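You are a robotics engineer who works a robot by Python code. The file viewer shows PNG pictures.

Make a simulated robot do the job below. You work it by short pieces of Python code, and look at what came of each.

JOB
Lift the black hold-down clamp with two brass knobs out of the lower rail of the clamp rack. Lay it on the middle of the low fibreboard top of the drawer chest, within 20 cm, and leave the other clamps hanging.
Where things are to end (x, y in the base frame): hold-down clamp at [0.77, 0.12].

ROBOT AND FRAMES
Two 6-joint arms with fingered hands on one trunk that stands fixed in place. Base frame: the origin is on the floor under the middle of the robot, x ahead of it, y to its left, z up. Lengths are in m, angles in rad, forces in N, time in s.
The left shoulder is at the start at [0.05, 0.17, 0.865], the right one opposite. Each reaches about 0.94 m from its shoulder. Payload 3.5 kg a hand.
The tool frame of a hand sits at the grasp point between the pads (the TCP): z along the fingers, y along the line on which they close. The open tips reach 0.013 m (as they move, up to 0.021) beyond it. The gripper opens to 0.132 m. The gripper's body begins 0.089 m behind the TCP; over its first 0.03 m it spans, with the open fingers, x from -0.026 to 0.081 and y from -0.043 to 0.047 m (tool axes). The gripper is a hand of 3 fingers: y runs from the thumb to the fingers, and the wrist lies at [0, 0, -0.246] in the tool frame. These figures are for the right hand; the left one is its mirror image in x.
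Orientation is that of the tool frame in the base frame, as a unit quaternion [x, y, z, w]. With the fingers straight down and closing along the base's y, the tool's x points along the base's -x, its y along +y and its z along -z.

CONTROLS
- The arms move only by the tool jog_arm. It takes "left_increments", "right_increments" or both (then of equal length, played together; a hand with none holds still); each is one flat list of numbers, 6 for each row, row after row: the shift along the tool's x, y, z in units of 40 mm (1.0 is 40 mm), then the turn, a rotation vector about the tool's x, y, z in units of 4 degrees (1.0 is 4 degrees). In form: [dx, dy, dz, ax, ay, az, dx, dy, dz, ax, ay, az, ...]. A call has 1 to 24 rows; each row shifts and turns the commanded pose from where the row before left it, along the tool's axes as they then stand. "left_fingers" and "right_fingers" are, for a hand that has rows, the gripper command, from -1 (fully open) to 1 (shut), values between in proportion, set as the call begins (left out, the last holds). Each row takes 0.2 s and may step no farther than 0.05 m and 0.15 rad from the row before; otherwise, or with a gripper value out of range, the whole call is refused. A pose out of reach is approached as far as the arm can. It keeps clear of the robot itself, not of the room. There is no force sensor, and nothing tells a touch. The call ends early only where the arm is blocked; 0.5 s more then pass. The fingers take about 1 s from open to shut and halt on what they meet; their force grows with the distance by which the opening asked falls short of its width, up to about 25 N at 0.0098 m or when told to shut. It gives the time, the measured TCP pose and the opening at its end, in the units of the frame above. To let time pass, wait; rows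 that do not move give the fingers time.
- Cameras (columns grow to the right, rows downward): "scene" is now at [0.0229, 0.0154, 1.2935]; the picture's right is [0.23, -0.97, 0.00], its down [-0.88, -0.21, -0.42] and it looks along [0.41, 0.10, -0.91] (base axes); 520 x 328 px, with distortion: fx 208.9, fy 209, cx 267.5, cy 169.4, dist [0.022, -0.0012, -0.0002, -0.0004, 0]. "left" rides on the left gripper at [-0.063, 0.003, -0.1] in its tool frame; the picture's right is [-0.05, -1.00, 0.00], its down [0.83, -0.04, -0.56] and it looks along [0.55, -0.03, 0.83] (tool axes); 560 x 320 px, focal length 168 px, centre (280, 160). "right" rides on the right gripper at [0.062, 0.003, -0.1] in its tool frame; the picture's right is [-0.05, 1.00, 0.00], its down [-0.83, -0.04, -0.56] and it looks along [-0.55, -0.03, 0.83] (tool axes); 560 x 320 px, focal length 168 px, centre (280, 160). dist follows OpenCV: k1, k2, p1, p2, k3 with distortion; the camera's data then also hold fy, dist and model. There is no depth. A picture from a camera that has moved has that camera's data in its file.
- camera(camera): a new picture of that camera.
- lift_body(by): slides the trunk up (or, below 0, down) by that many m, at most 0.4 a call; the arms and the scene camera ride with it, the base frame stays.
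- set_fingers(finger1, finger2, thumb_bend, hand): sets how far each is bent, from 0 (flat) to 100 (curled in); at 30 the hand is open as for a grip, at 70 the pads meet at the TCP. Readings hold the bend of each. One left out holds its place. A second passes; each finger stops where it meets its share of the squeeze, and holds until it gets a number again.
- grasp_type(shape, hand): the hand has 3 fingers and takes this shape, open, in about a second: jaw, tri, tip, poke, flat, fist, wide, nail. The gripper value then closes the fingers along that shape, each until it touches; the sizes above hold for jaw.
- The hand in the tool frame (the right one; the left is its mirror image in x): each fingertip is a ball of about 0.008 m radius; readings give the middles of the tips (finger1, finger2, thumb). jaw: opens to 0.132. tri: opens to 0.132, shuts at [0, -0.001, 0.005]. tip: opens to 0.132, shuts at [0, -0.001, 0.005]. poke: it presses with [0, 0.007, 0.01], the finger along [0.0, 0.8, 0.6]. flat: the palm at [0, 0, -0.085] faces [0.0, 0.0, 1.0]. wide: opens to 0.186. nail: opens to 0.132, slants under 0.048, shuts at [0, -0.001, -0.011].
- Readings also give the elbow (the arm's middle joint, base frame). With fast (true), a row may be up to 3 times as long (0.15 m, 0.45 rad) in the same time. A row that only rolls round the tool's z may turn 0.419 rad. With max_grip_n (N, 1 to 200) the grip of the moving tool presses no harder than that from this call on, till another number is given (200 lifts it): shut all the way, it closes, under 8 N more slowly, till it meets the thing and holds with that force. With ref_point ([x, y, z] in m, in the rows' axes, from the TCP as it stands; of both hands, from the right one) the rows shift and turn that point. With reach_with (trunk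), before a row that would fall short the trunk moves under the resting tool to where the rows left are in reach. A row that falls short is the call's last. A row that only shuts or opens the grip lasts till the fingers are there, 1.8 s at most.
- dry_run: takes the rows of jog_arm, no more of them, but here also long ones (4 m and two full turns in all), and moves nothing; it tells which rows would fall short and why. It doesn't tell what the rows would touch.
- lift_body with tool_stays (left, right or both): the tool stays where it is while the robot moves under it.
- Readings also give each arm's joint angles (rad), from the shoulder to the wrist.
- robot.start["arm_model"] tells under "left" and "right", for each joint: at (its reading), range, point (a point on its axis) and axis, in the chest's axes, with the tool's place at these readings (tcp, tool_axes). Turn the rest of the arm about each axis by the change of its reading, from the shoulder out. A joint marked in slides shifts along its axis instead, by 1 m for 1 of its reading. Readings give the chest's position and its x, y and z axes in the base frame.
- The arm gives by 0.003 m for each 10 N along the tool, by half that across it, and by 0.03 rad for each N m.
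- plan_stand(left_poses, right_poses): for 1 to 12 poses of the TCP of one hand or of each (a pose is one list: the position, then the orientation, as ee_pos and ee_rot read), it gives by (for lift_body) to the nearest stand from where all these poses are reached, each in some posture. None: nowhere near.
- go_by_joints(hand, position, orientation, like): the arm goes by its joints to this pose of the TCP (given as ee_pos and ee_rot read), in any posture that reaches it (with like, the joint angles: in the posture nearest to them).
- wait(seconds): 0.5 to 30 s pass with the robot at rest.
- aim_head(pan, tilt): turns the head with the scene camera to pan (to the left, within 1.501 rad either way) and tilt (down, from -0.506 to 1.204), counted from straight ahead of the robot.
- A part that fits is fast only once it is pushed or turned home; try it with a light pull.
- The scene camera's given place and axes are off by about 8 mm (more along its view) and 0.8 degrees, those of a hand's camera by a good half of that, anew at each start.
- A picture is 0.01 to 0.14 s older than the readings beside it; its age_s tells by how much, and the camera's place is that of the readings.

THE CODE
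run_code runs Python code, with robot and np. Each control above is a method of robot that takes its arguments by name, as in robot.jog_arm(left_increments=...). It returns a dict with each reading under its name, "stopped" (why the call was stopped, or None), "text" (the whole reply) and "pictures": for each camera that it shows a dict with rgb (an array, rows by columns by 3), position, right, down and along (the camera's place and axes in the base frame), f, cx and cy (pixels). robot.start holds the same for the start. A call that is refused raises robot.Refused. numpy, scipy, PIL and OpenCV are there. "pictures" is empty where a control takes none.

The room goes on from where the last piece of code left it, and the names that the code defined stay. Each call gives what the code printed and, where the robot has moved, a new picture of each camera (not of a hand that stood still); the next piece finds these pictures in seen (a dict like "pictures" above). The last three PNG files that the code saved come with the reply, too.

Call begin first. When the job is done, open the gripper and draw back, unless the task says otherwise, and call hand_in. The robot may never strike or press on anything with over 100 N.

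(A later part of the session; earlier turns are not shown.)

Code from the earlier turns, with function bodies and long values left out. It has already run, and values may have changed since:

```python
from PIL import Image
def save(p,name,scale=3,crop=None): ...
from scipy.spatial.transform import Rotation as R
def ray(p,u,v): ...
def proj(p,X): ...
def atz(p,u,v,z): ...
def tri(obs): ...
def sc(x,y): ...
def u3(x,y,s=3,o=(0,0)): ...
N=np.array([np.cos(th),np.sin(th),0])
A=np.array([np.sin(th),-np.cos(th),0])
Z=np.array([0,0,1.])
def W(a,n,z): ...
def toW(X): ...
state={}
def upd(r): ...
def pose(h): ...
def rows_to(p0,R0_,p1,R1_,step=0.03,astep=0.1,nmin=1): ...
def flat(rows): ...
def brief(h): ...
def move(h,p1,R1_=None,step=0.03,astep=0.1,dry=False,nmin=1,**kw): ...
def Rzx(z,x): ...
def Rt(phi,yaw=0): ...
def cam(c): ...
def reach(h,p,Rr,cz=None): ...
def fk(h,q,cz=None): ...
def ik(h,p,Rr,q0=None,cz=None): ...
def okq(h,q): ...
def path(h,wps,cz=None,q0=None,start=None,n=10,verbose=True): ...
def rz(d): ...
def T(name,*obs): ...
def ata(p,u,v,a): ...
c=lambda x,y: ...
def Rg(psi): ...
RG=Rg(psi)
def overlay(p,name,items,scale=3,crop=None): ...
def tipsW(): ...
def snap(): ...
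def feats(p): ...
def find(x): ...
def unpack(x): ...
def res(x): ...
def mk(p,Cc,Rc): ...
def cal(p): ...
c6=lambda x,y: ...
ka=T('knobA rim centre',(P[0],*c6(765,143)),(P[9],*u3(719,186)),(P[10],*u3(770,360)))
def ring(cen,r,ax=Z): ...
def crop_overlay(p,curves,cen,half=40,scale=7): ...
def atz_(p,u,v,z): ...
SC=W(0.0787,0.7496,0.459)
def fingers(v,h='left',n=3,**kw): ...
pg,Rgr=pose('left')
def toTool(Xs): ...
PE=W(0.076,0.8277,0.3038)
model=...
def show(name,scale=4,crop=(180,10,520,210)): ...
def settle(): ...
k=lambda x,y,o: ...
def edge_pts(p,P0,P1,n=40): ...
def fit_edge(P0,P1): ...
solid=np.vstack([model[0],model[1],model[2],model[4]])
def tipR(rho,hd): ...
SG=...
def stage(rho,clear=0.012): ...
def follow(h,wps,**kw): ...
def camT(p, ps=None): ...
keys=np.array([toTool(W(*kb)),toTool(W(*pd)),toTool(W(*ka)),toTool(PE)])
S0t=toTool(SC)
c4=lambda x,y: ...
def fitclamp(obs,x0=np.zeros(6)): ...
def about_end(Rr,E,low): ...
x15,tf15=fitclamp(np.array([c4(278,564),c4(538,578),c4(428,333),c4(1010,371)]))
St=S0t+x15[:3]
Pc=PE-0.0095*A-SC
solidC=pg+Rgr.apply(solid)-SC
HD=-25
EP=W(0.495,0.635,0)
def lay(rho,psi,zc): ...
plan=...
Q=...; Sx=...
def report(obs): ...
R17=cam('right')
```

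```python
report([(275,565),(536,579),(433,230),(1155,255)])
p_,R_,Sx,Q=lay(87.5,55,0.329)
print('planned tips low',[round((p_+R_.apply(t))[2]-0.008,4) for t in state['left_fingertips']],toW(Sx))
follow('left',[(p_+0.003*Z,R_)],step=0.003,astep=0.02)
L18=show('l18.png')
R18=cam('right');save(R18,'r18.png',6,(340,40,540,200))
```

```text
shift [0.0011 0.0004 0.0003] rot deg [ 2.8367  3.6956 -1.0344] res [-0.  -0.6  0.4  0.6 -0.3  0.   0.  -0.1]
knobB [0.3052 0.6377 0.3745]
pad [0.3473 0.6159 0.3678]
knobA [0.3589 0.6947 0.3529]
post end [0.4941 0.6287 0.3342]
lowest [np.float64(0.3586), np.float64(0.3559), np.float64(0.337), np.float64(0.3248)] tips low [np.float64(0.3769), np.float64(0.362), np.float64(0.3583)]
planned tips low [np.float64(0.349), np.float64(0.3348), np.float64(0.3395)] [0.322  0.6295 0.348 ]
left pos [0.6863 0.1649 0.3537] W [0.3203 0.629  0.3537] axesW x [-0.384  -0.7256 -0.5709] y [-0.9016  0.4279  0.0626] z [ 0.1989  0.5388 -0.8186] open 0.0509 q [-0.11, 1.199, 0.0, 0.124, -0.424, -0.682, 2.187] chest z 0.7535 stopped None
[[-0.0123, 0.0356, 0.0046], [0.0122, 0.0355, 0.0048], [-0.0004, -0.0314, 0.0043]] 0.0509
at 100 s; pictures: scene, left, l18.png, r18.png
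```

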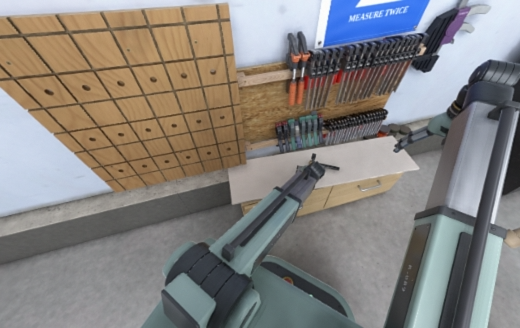

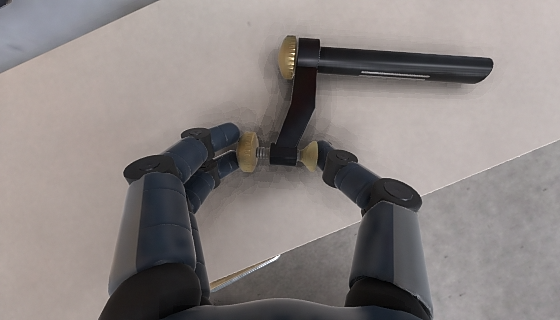

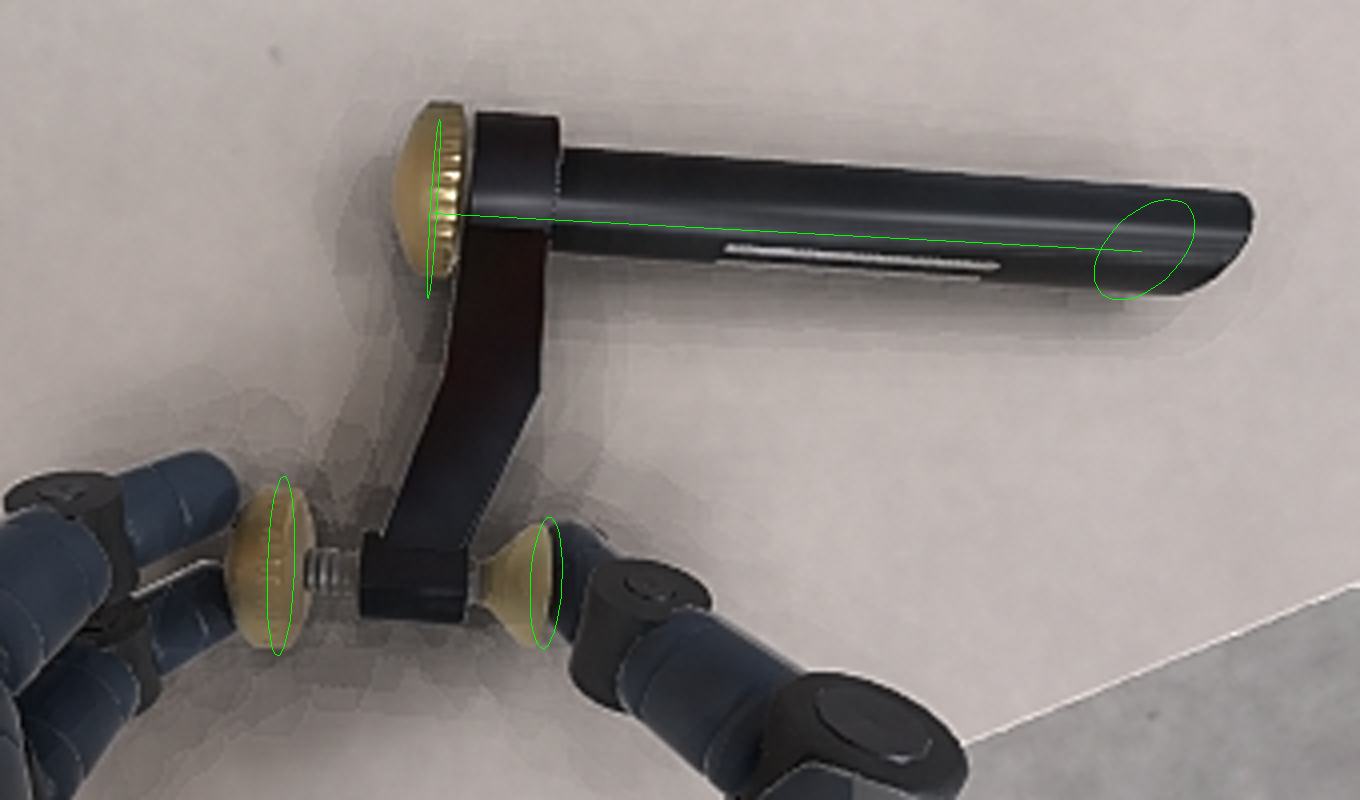

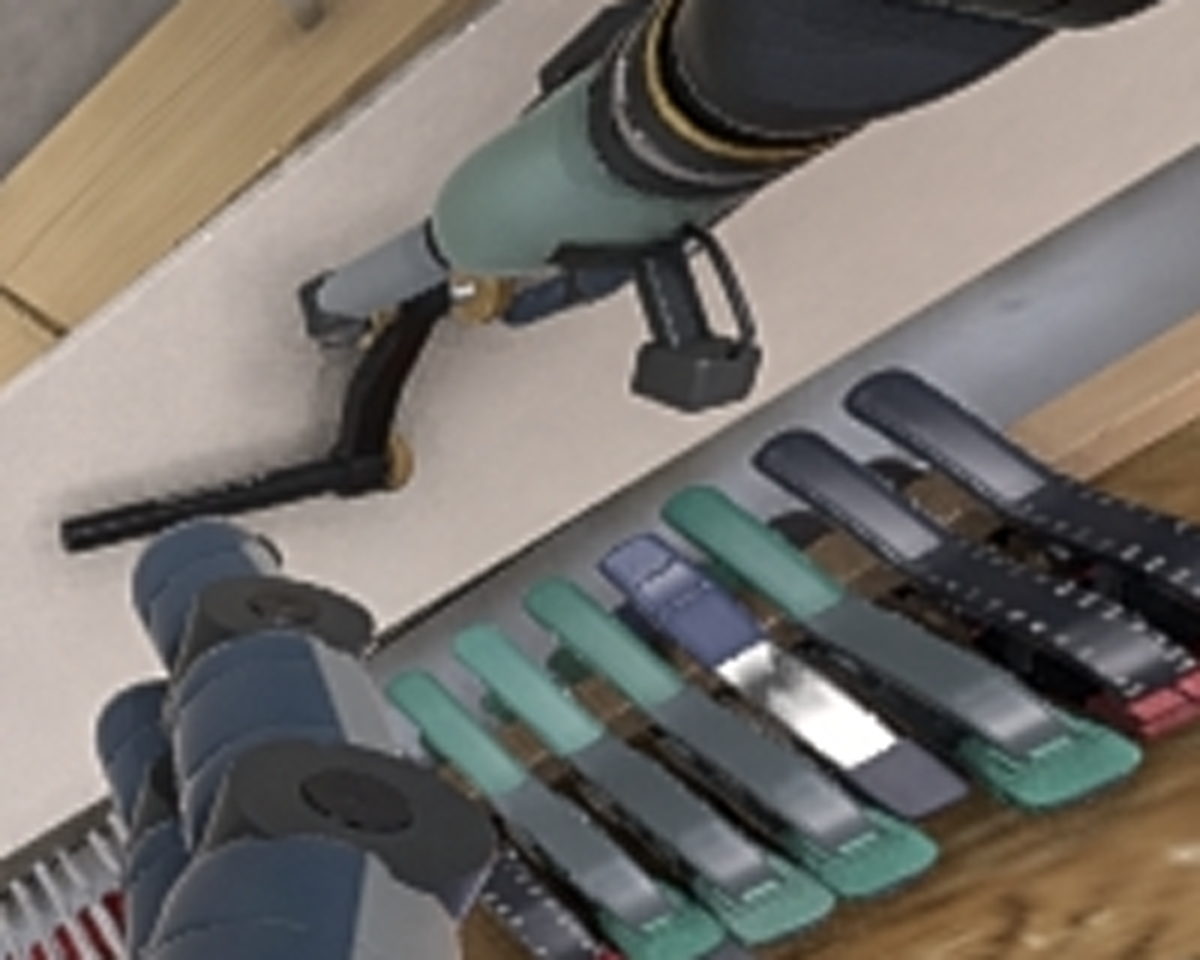

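```python
report([(277,567),(536,583),(441,190),(1200,243)])
```

```text
shift [0.0017 0.0001 0.0002] rot deg [ 2.0839 -5.0752  0.5864] res [-0.2 -0.9  0.4  0.9 -0.1  0.  -0.1 -0.2]
knobB [0.301  0.6397 0.3511]
pad [0.3431 0.6171 0.3483]
knobA [0.3582 0.6964 0.3402]
post end [0.4932 0.6277 0.3341]
lowest [np.float64(0.3352), np.float64(0.3363), np.float64(0.3243), np.float64(0.3246)] tips low [np.float64(0.3512), np.float64(0.337), np.float64(0.3404)]
at 100 s; pictures: none, as the robot has not moved
```

```python
pp,RR=pose('left')
follow('left',[(pp-0.009*Z,RR)],step=0.002)
L19=show('l19.png')
```

```text
left pos [0.6866 0.1638 0.3487] W [0.3214 0.6285 0.3487] axesW x [-0.3862 -0.723  -0.5728] y [-0.9011  0.4284  0.0667] z [ 0.1972  0.5419 -0.817 ] open 0.0509 q [-0.112, 1.187, 0.0, 0.126, -0.436, -0.672, 2.197] chest z 0.7535 stopped None
[[-0.0123, 0.0356, 0.0046], [0.0122, 0.0355, 0.0048], [-0.0004, -0.0314, 0.0043]] 0.0509
at 101 s; pictures: scene, left, l19.png
```

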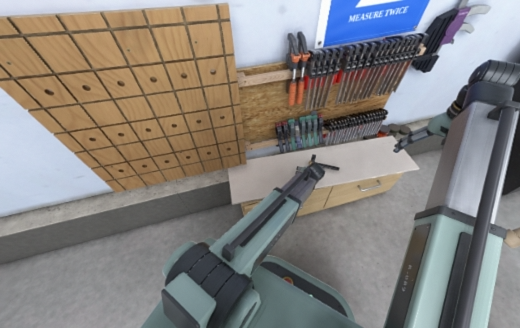

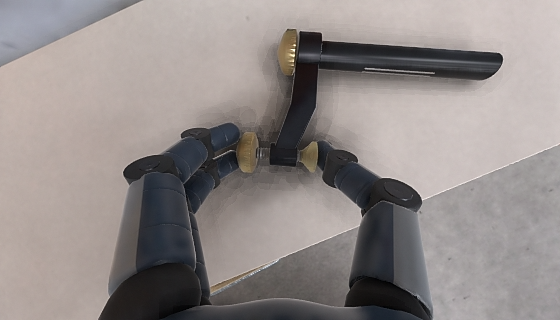

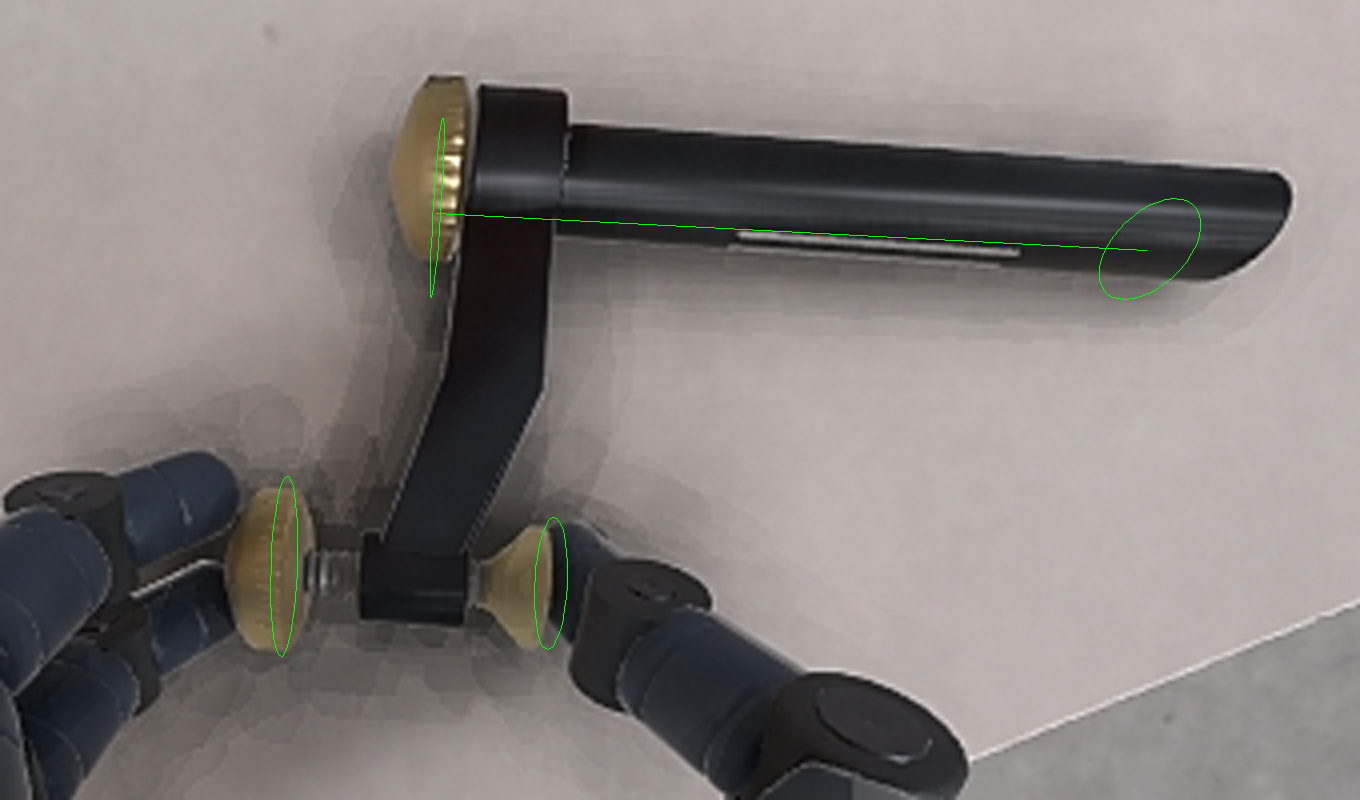

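```python
report([(277,568),(536,586),(441,169),(1237,225)])
R19=cam('right');save(R19,'r19.png',10,(345,70,445,140))
print(L18['position'],L19['position'])
```

```text
shift [ 0.002   0.0002 -0.    ] rot deg [ 2.0292 -9.6109  0.5283] res [-0.4 -0.6  0.2  0.6  0.3  0.  -0.1 -0.3]
knobB [0.3018 0.6389 0.3463]
pad [0.3438 0.6164 0.3431]
knobA [0.3595 0.696  0.3415]
post end [0.4944 0.6272 0.3346]
lowest [np.float64(0.3304), np.float64(0.3311), np.float64(0.3256), np.float64(0.3251)] tips low [np.float64(0.3464), np.float64(0.3322), np.float64(0.3353)]
[0.6826 0.1598 0.4733] [0.6824 0.1589 0.4677]
at 101 s; pictures: r19.png
```

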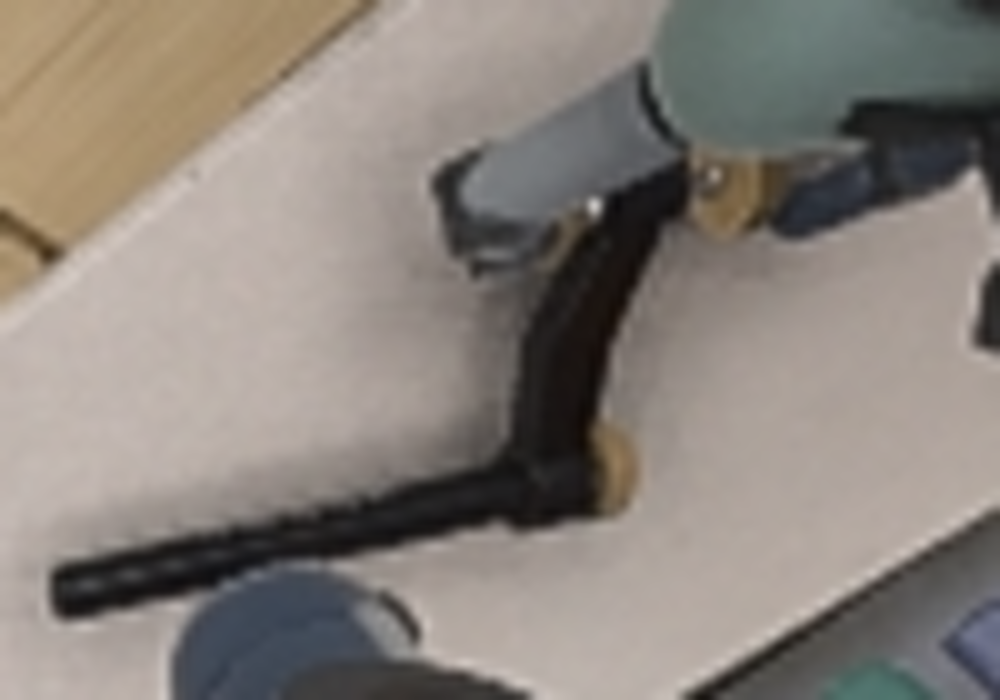

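```python
fingers(0.12,n=4)
fingers(-0.35,n=4)
L20=show('l20.png')
pp,RR=pose('left')
follow('left',[(pp-0.02*RR.apply([0,0,1])+0.01*Z,RR),(pp-0.07*RR.apply([0,0,1])+0.05*Z,RR)],step=0.008)
L21=cal(cam('left'));save(L21,'l21.png',3)
```

```text
left pos [0.6867 0.1647 0.3491] W [0.3207 0.6291 0.3491] axesW x [-0.3756 -0.73   -0.571 ] y [-0.9058  0.4195  0.0596] z [ 0.196   0.5396 -0.8188] open 0.056 q [-0.11, 1.189, 0.0, 0.127, -0.428, -0.674, 2.201] chest z 0.7535 stopped None
[[-0.0123, 0.0375, 0.0053], [0.0113, 0.0378, 0.0049], [0.0003, -0.0349, 0.0043]] [52.0, 52.0, 54.0]
left pos [0.6868 0.1671 0.3474] W [0.319  0.6308 0.3474] axesW x [-0.3751 -0.7304 -0.5708] y [-0.9057  0.42    0.0577] z [ 0.1976  0.5386 -0.8191] open 0.0783 q [-0.106, 1.187, 0.0, 0.126, -0.424, -0.668, 2.196] chest z 0.7535 stopped None
[[-0.012, 0.046, 0.006], [0.0123, 0.0542, 0.0049], [0.0002, -0.0452, 0.0047]] [47.0, 42.0, 48.0]
[[-0.012, 0.046, 0.006], [0.0123, 0.0542, 0.0049], [0.0002, -0.0452, 0.0047]] 0.0783
left pos [0.649  0.1519 0.452 ] W [0.306  0.5922 0.452 ] axesW x [-0.3705 -0.7322 -0.5715] y [-0.9057  0.4213  0.0475] z [ 0.206   0.5352 -0.8192] open 0.0886 q [-0.141, 1.361, 0.0, 0.061, -0.365, -0.84, 2.143] chest z 0.7534 stopped None
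at 109 s; pictures: scene, left, l20.png, l21.png
```

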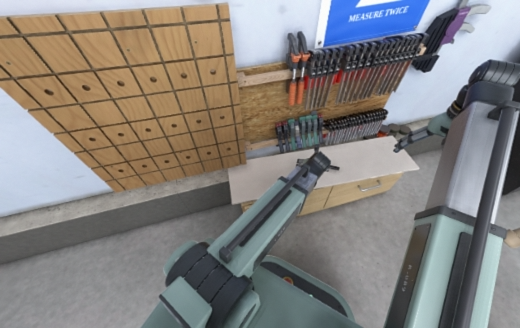

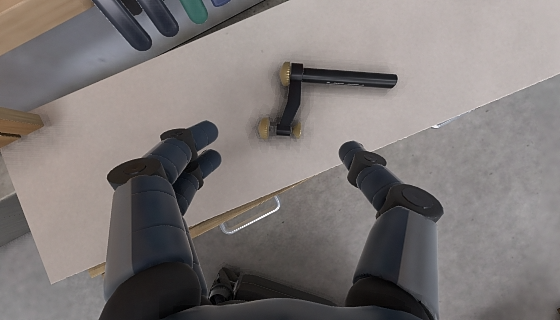

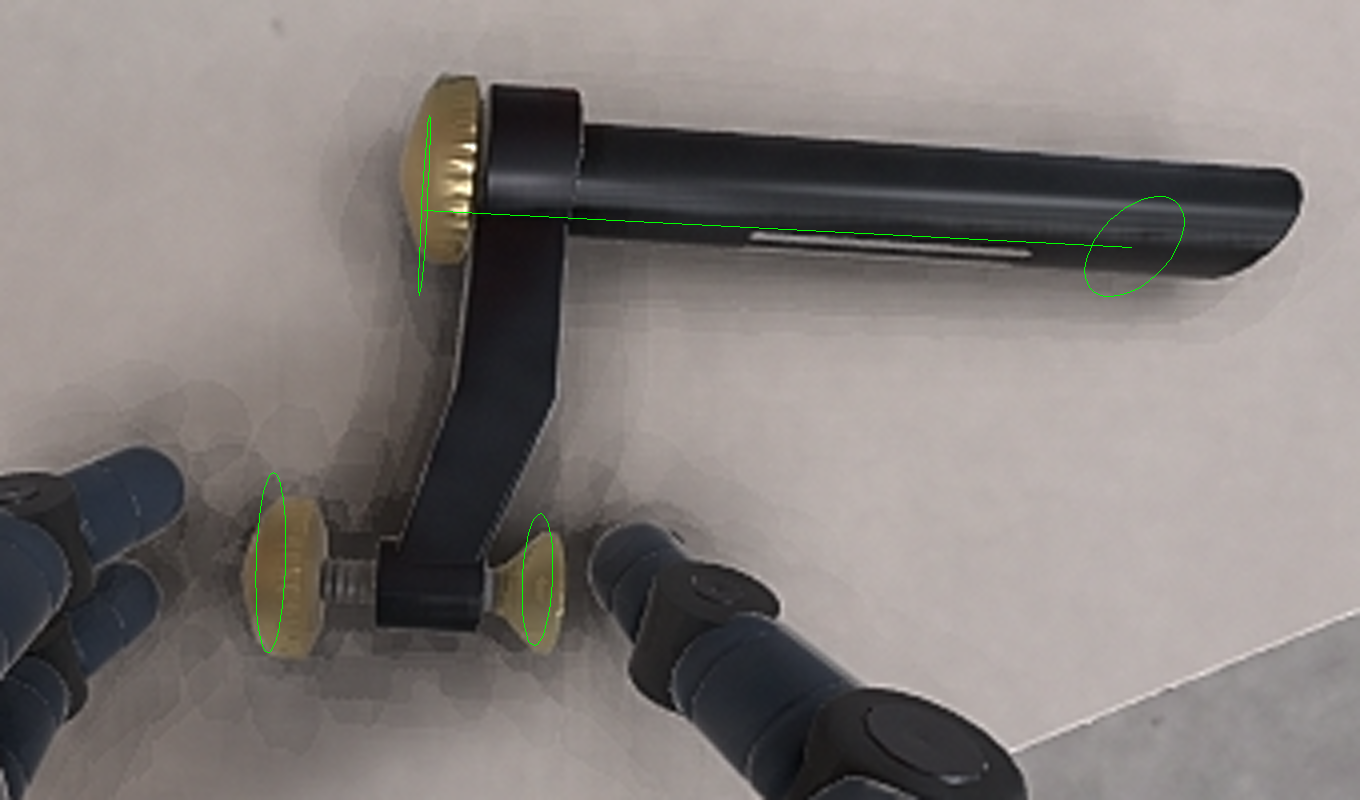

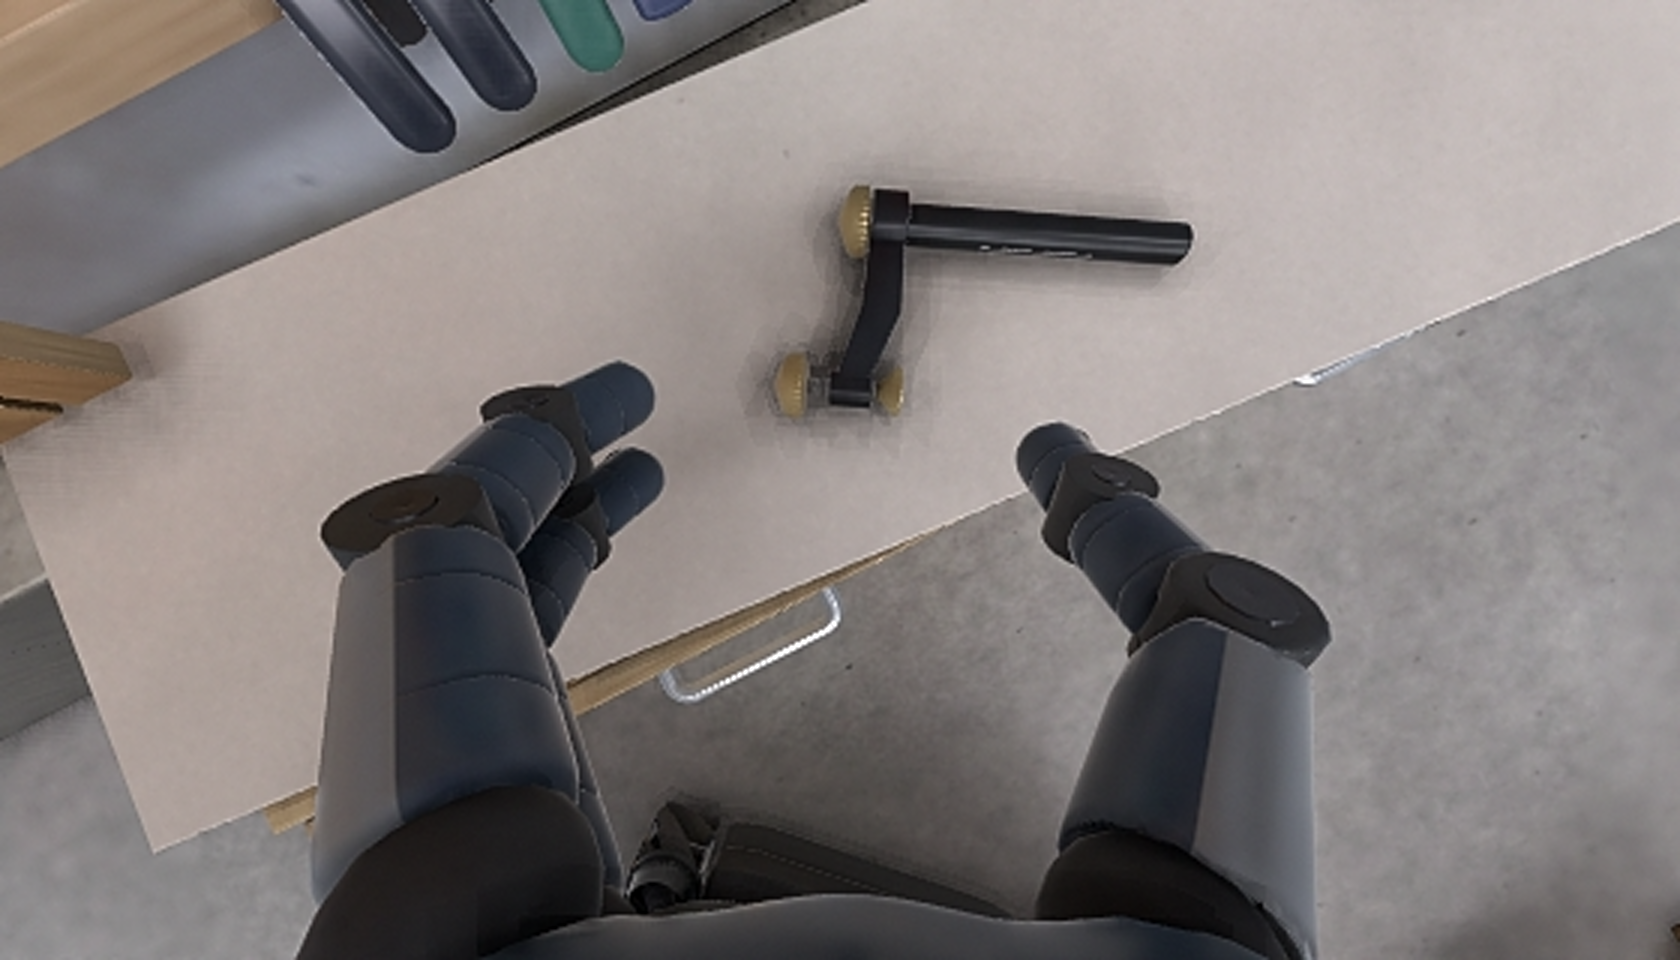

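```python
pk=[atz(L21,*u3(*q),0.341) for q in [(793,384),(858,220),(1180,243),(960,240)]]
print('knobs, post end, middle',pk,'distance to goal',[round(float(np.linalg.norm(x[:2]-[0.77,0.12])),3) for x in pk])
tgt=(W(0.10,0.60,0.58),Rt(60,-10))
path('left',[tgt])
move('left',*tgt,step=0.02,left_fingers=-1.0)
upd(robot.wait(seconds=2))
S4=cam('scene');save(S4,'s4.png',6,(210,20,440,240))
R22=cam('right');save(R22,'r22.png',3)
print('scene estimate of goal pixel',proj(S4,[0.77,0.12,0.33]))
```

```text
knobs, post end, middle [array([0.6812, 0.1862, 0.341 ]), array([0.7621, 0.1808, 0.341 ]), array([0.7951, 0.0382, 0.341 ]), array([0.7671, 0.1335, 0.341 ])] distance to goal [0.111, 0.061, 0.086, 0.014]
q [ 0.22  1.68  0.   -0.04 -0.17 -1.18  1.91] bad {3} min bend 0.86 wristW [0.0786 0.4789 0.793 ]
left pos [0.5941 0.2217 0.5073] W [0.2173 0.5957 0.5073] axesW x [-0.2766 -0.7925 -0.5435] y [-0.949   0.3145  0.0244] z [ 0.1516  0.5225 -0.839 ] open 0.1318 q [-0.007, 1.477, 0.0, 0.003, -0.281, -0.965, 2.058] chest z 0.7534 stopped None
scene estimate of goal pixel [[320.5059 169.8366]]
at 113 s; pictures: scene, left, s4.png, r22.png
```

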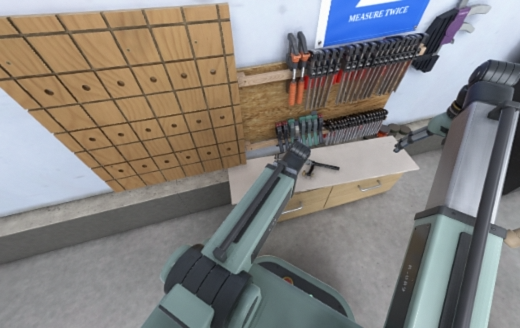

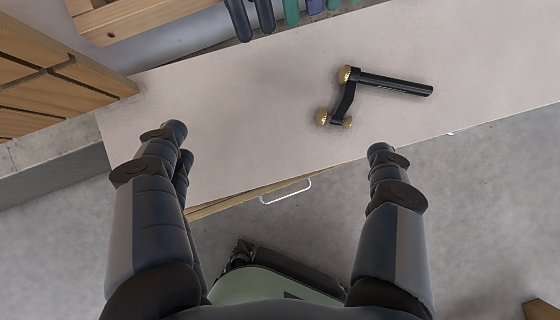

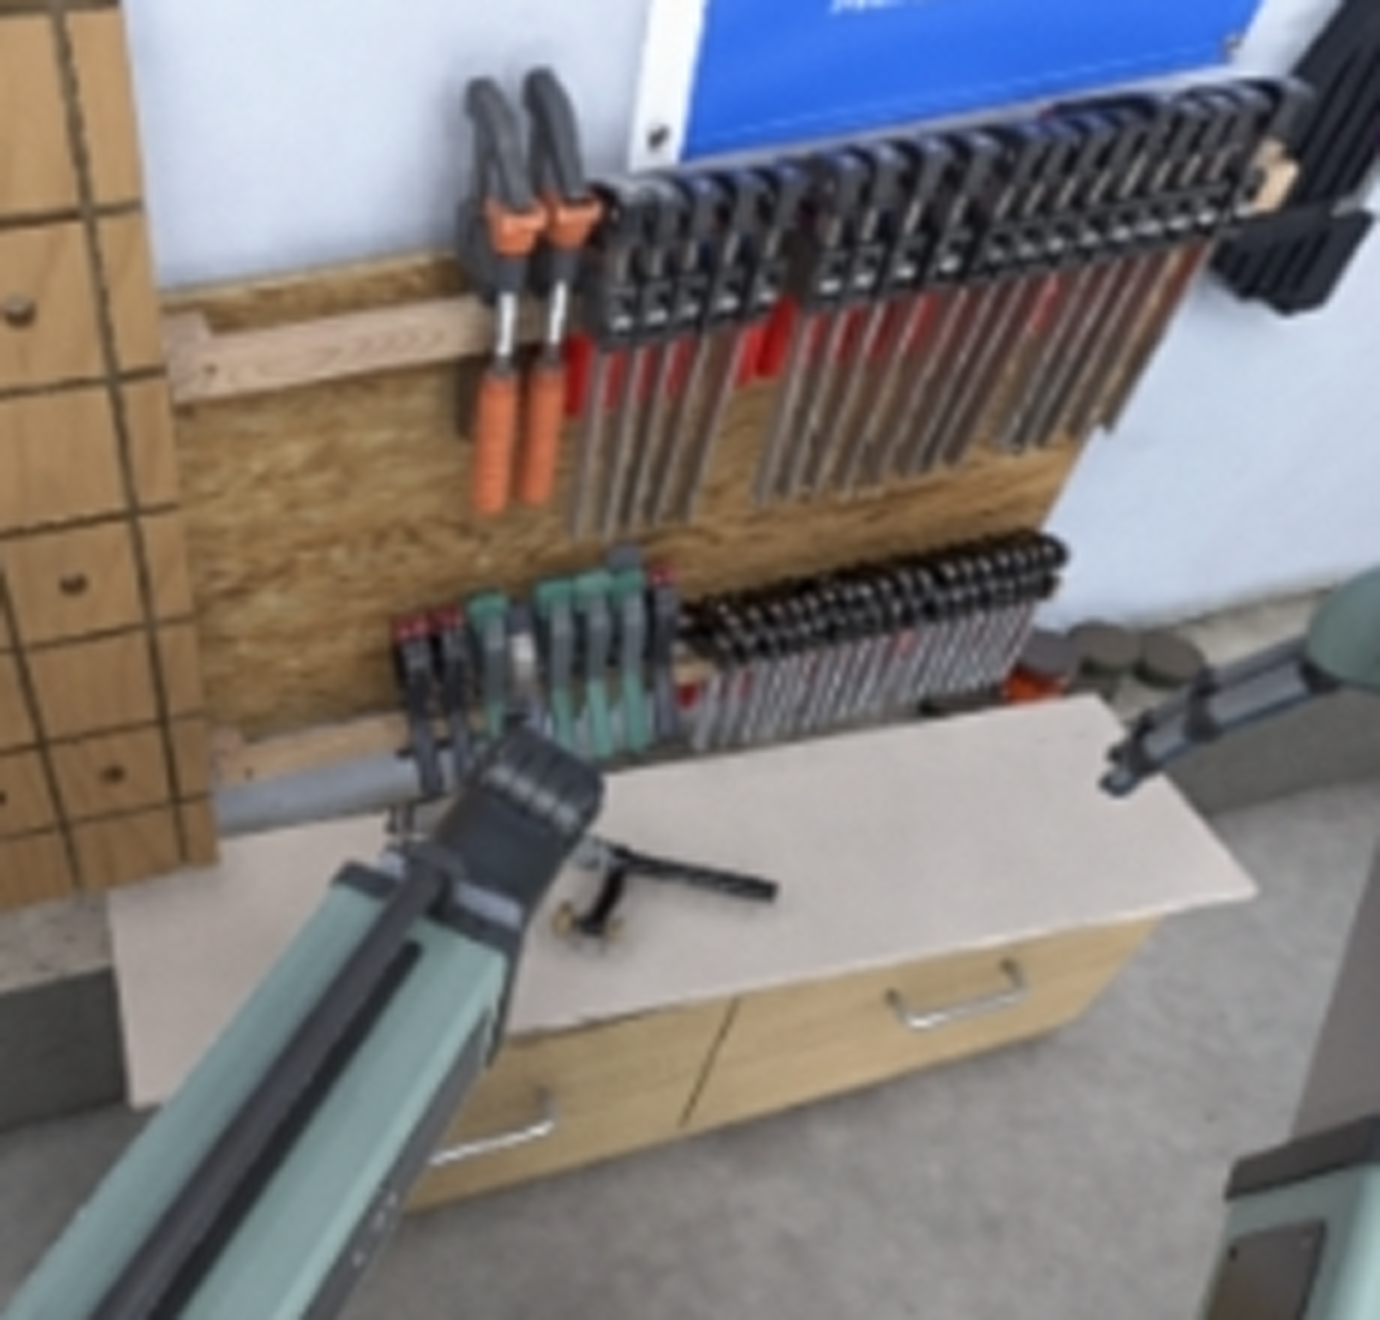

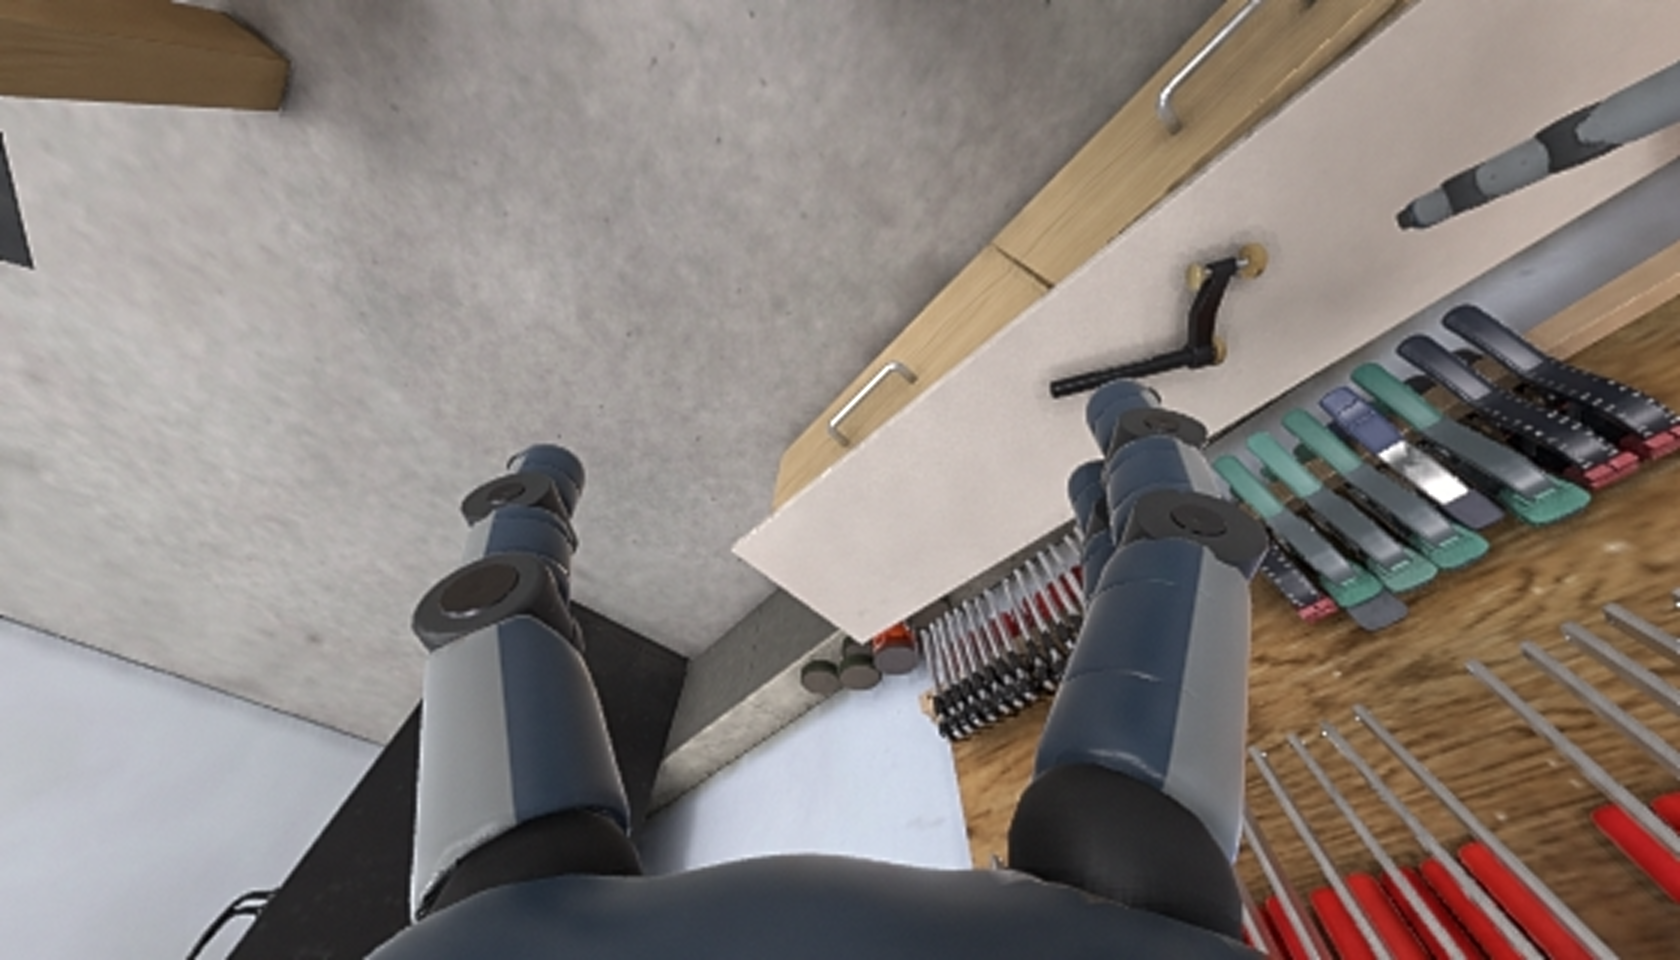

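```python
upd(robot.lift_body(by=0.11));brief('left');brief('right')
upd(robot.wait(seconds=2))
L23=cal(cam('left'))
ims=crop_overlay(L23,[np.array(pk)[[0,1,2]]],np.array(pk).mean(0),70,6);Image.fromarray(ims).save('final.png')
```

```text
left pos [0.5937 0.2215 0.6148] W [0.2171 0.5953 0.6148] axesW x [-0.2762 -0.7934 -0.5425] y [-0.9498  0.3115  0.028 ] z [ 0.1468  0.523  -0.8396] open 0.1318 q [-0.009, 1.468, 0.0, 0.003, -0.284, -0.958, 2.063] chest z 0.865 stopped None
right pos [ 0.6475 -0.1738  0.8147] W [0.5527 0.3795 0.8147] axesW x [-0.6494 -0.7604  0.    ] y [-0.7604  0.6494 -0.002 ] z [ 0.0015 -0.0013 -1.    ] open 0.132 q [0.007, 1.888, 0.0, 0.209, 0.0, -1.888, -1.58] chest z 0.865 stopped None
at 117 s; pictures: scene, right, left, final.png
```

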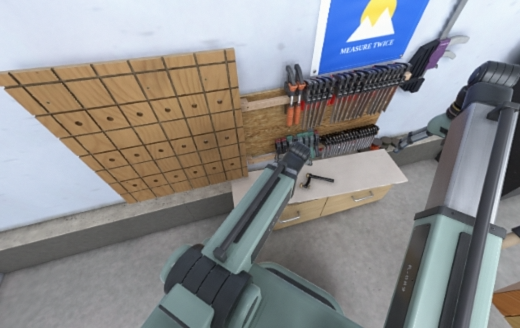

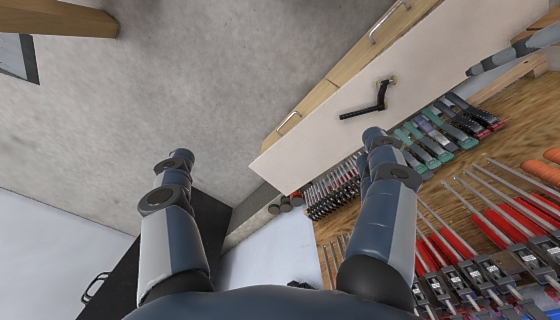

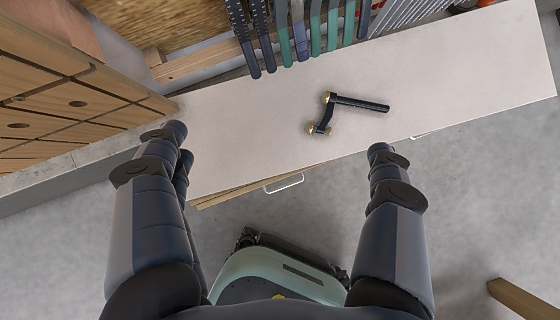

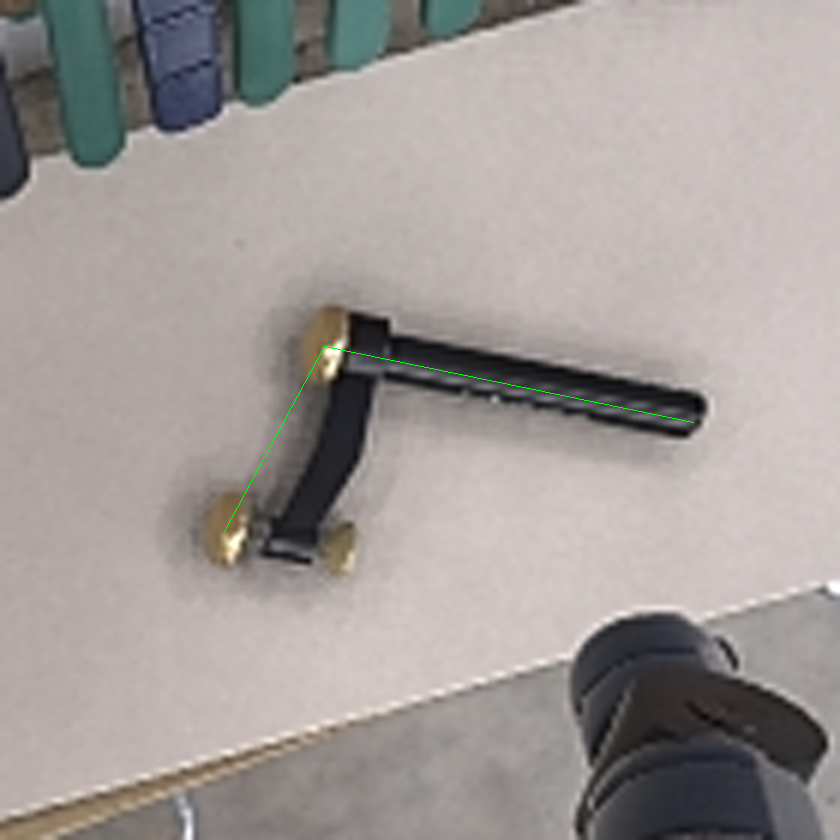

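Request:
hand_in()

```text
Handed in.
```

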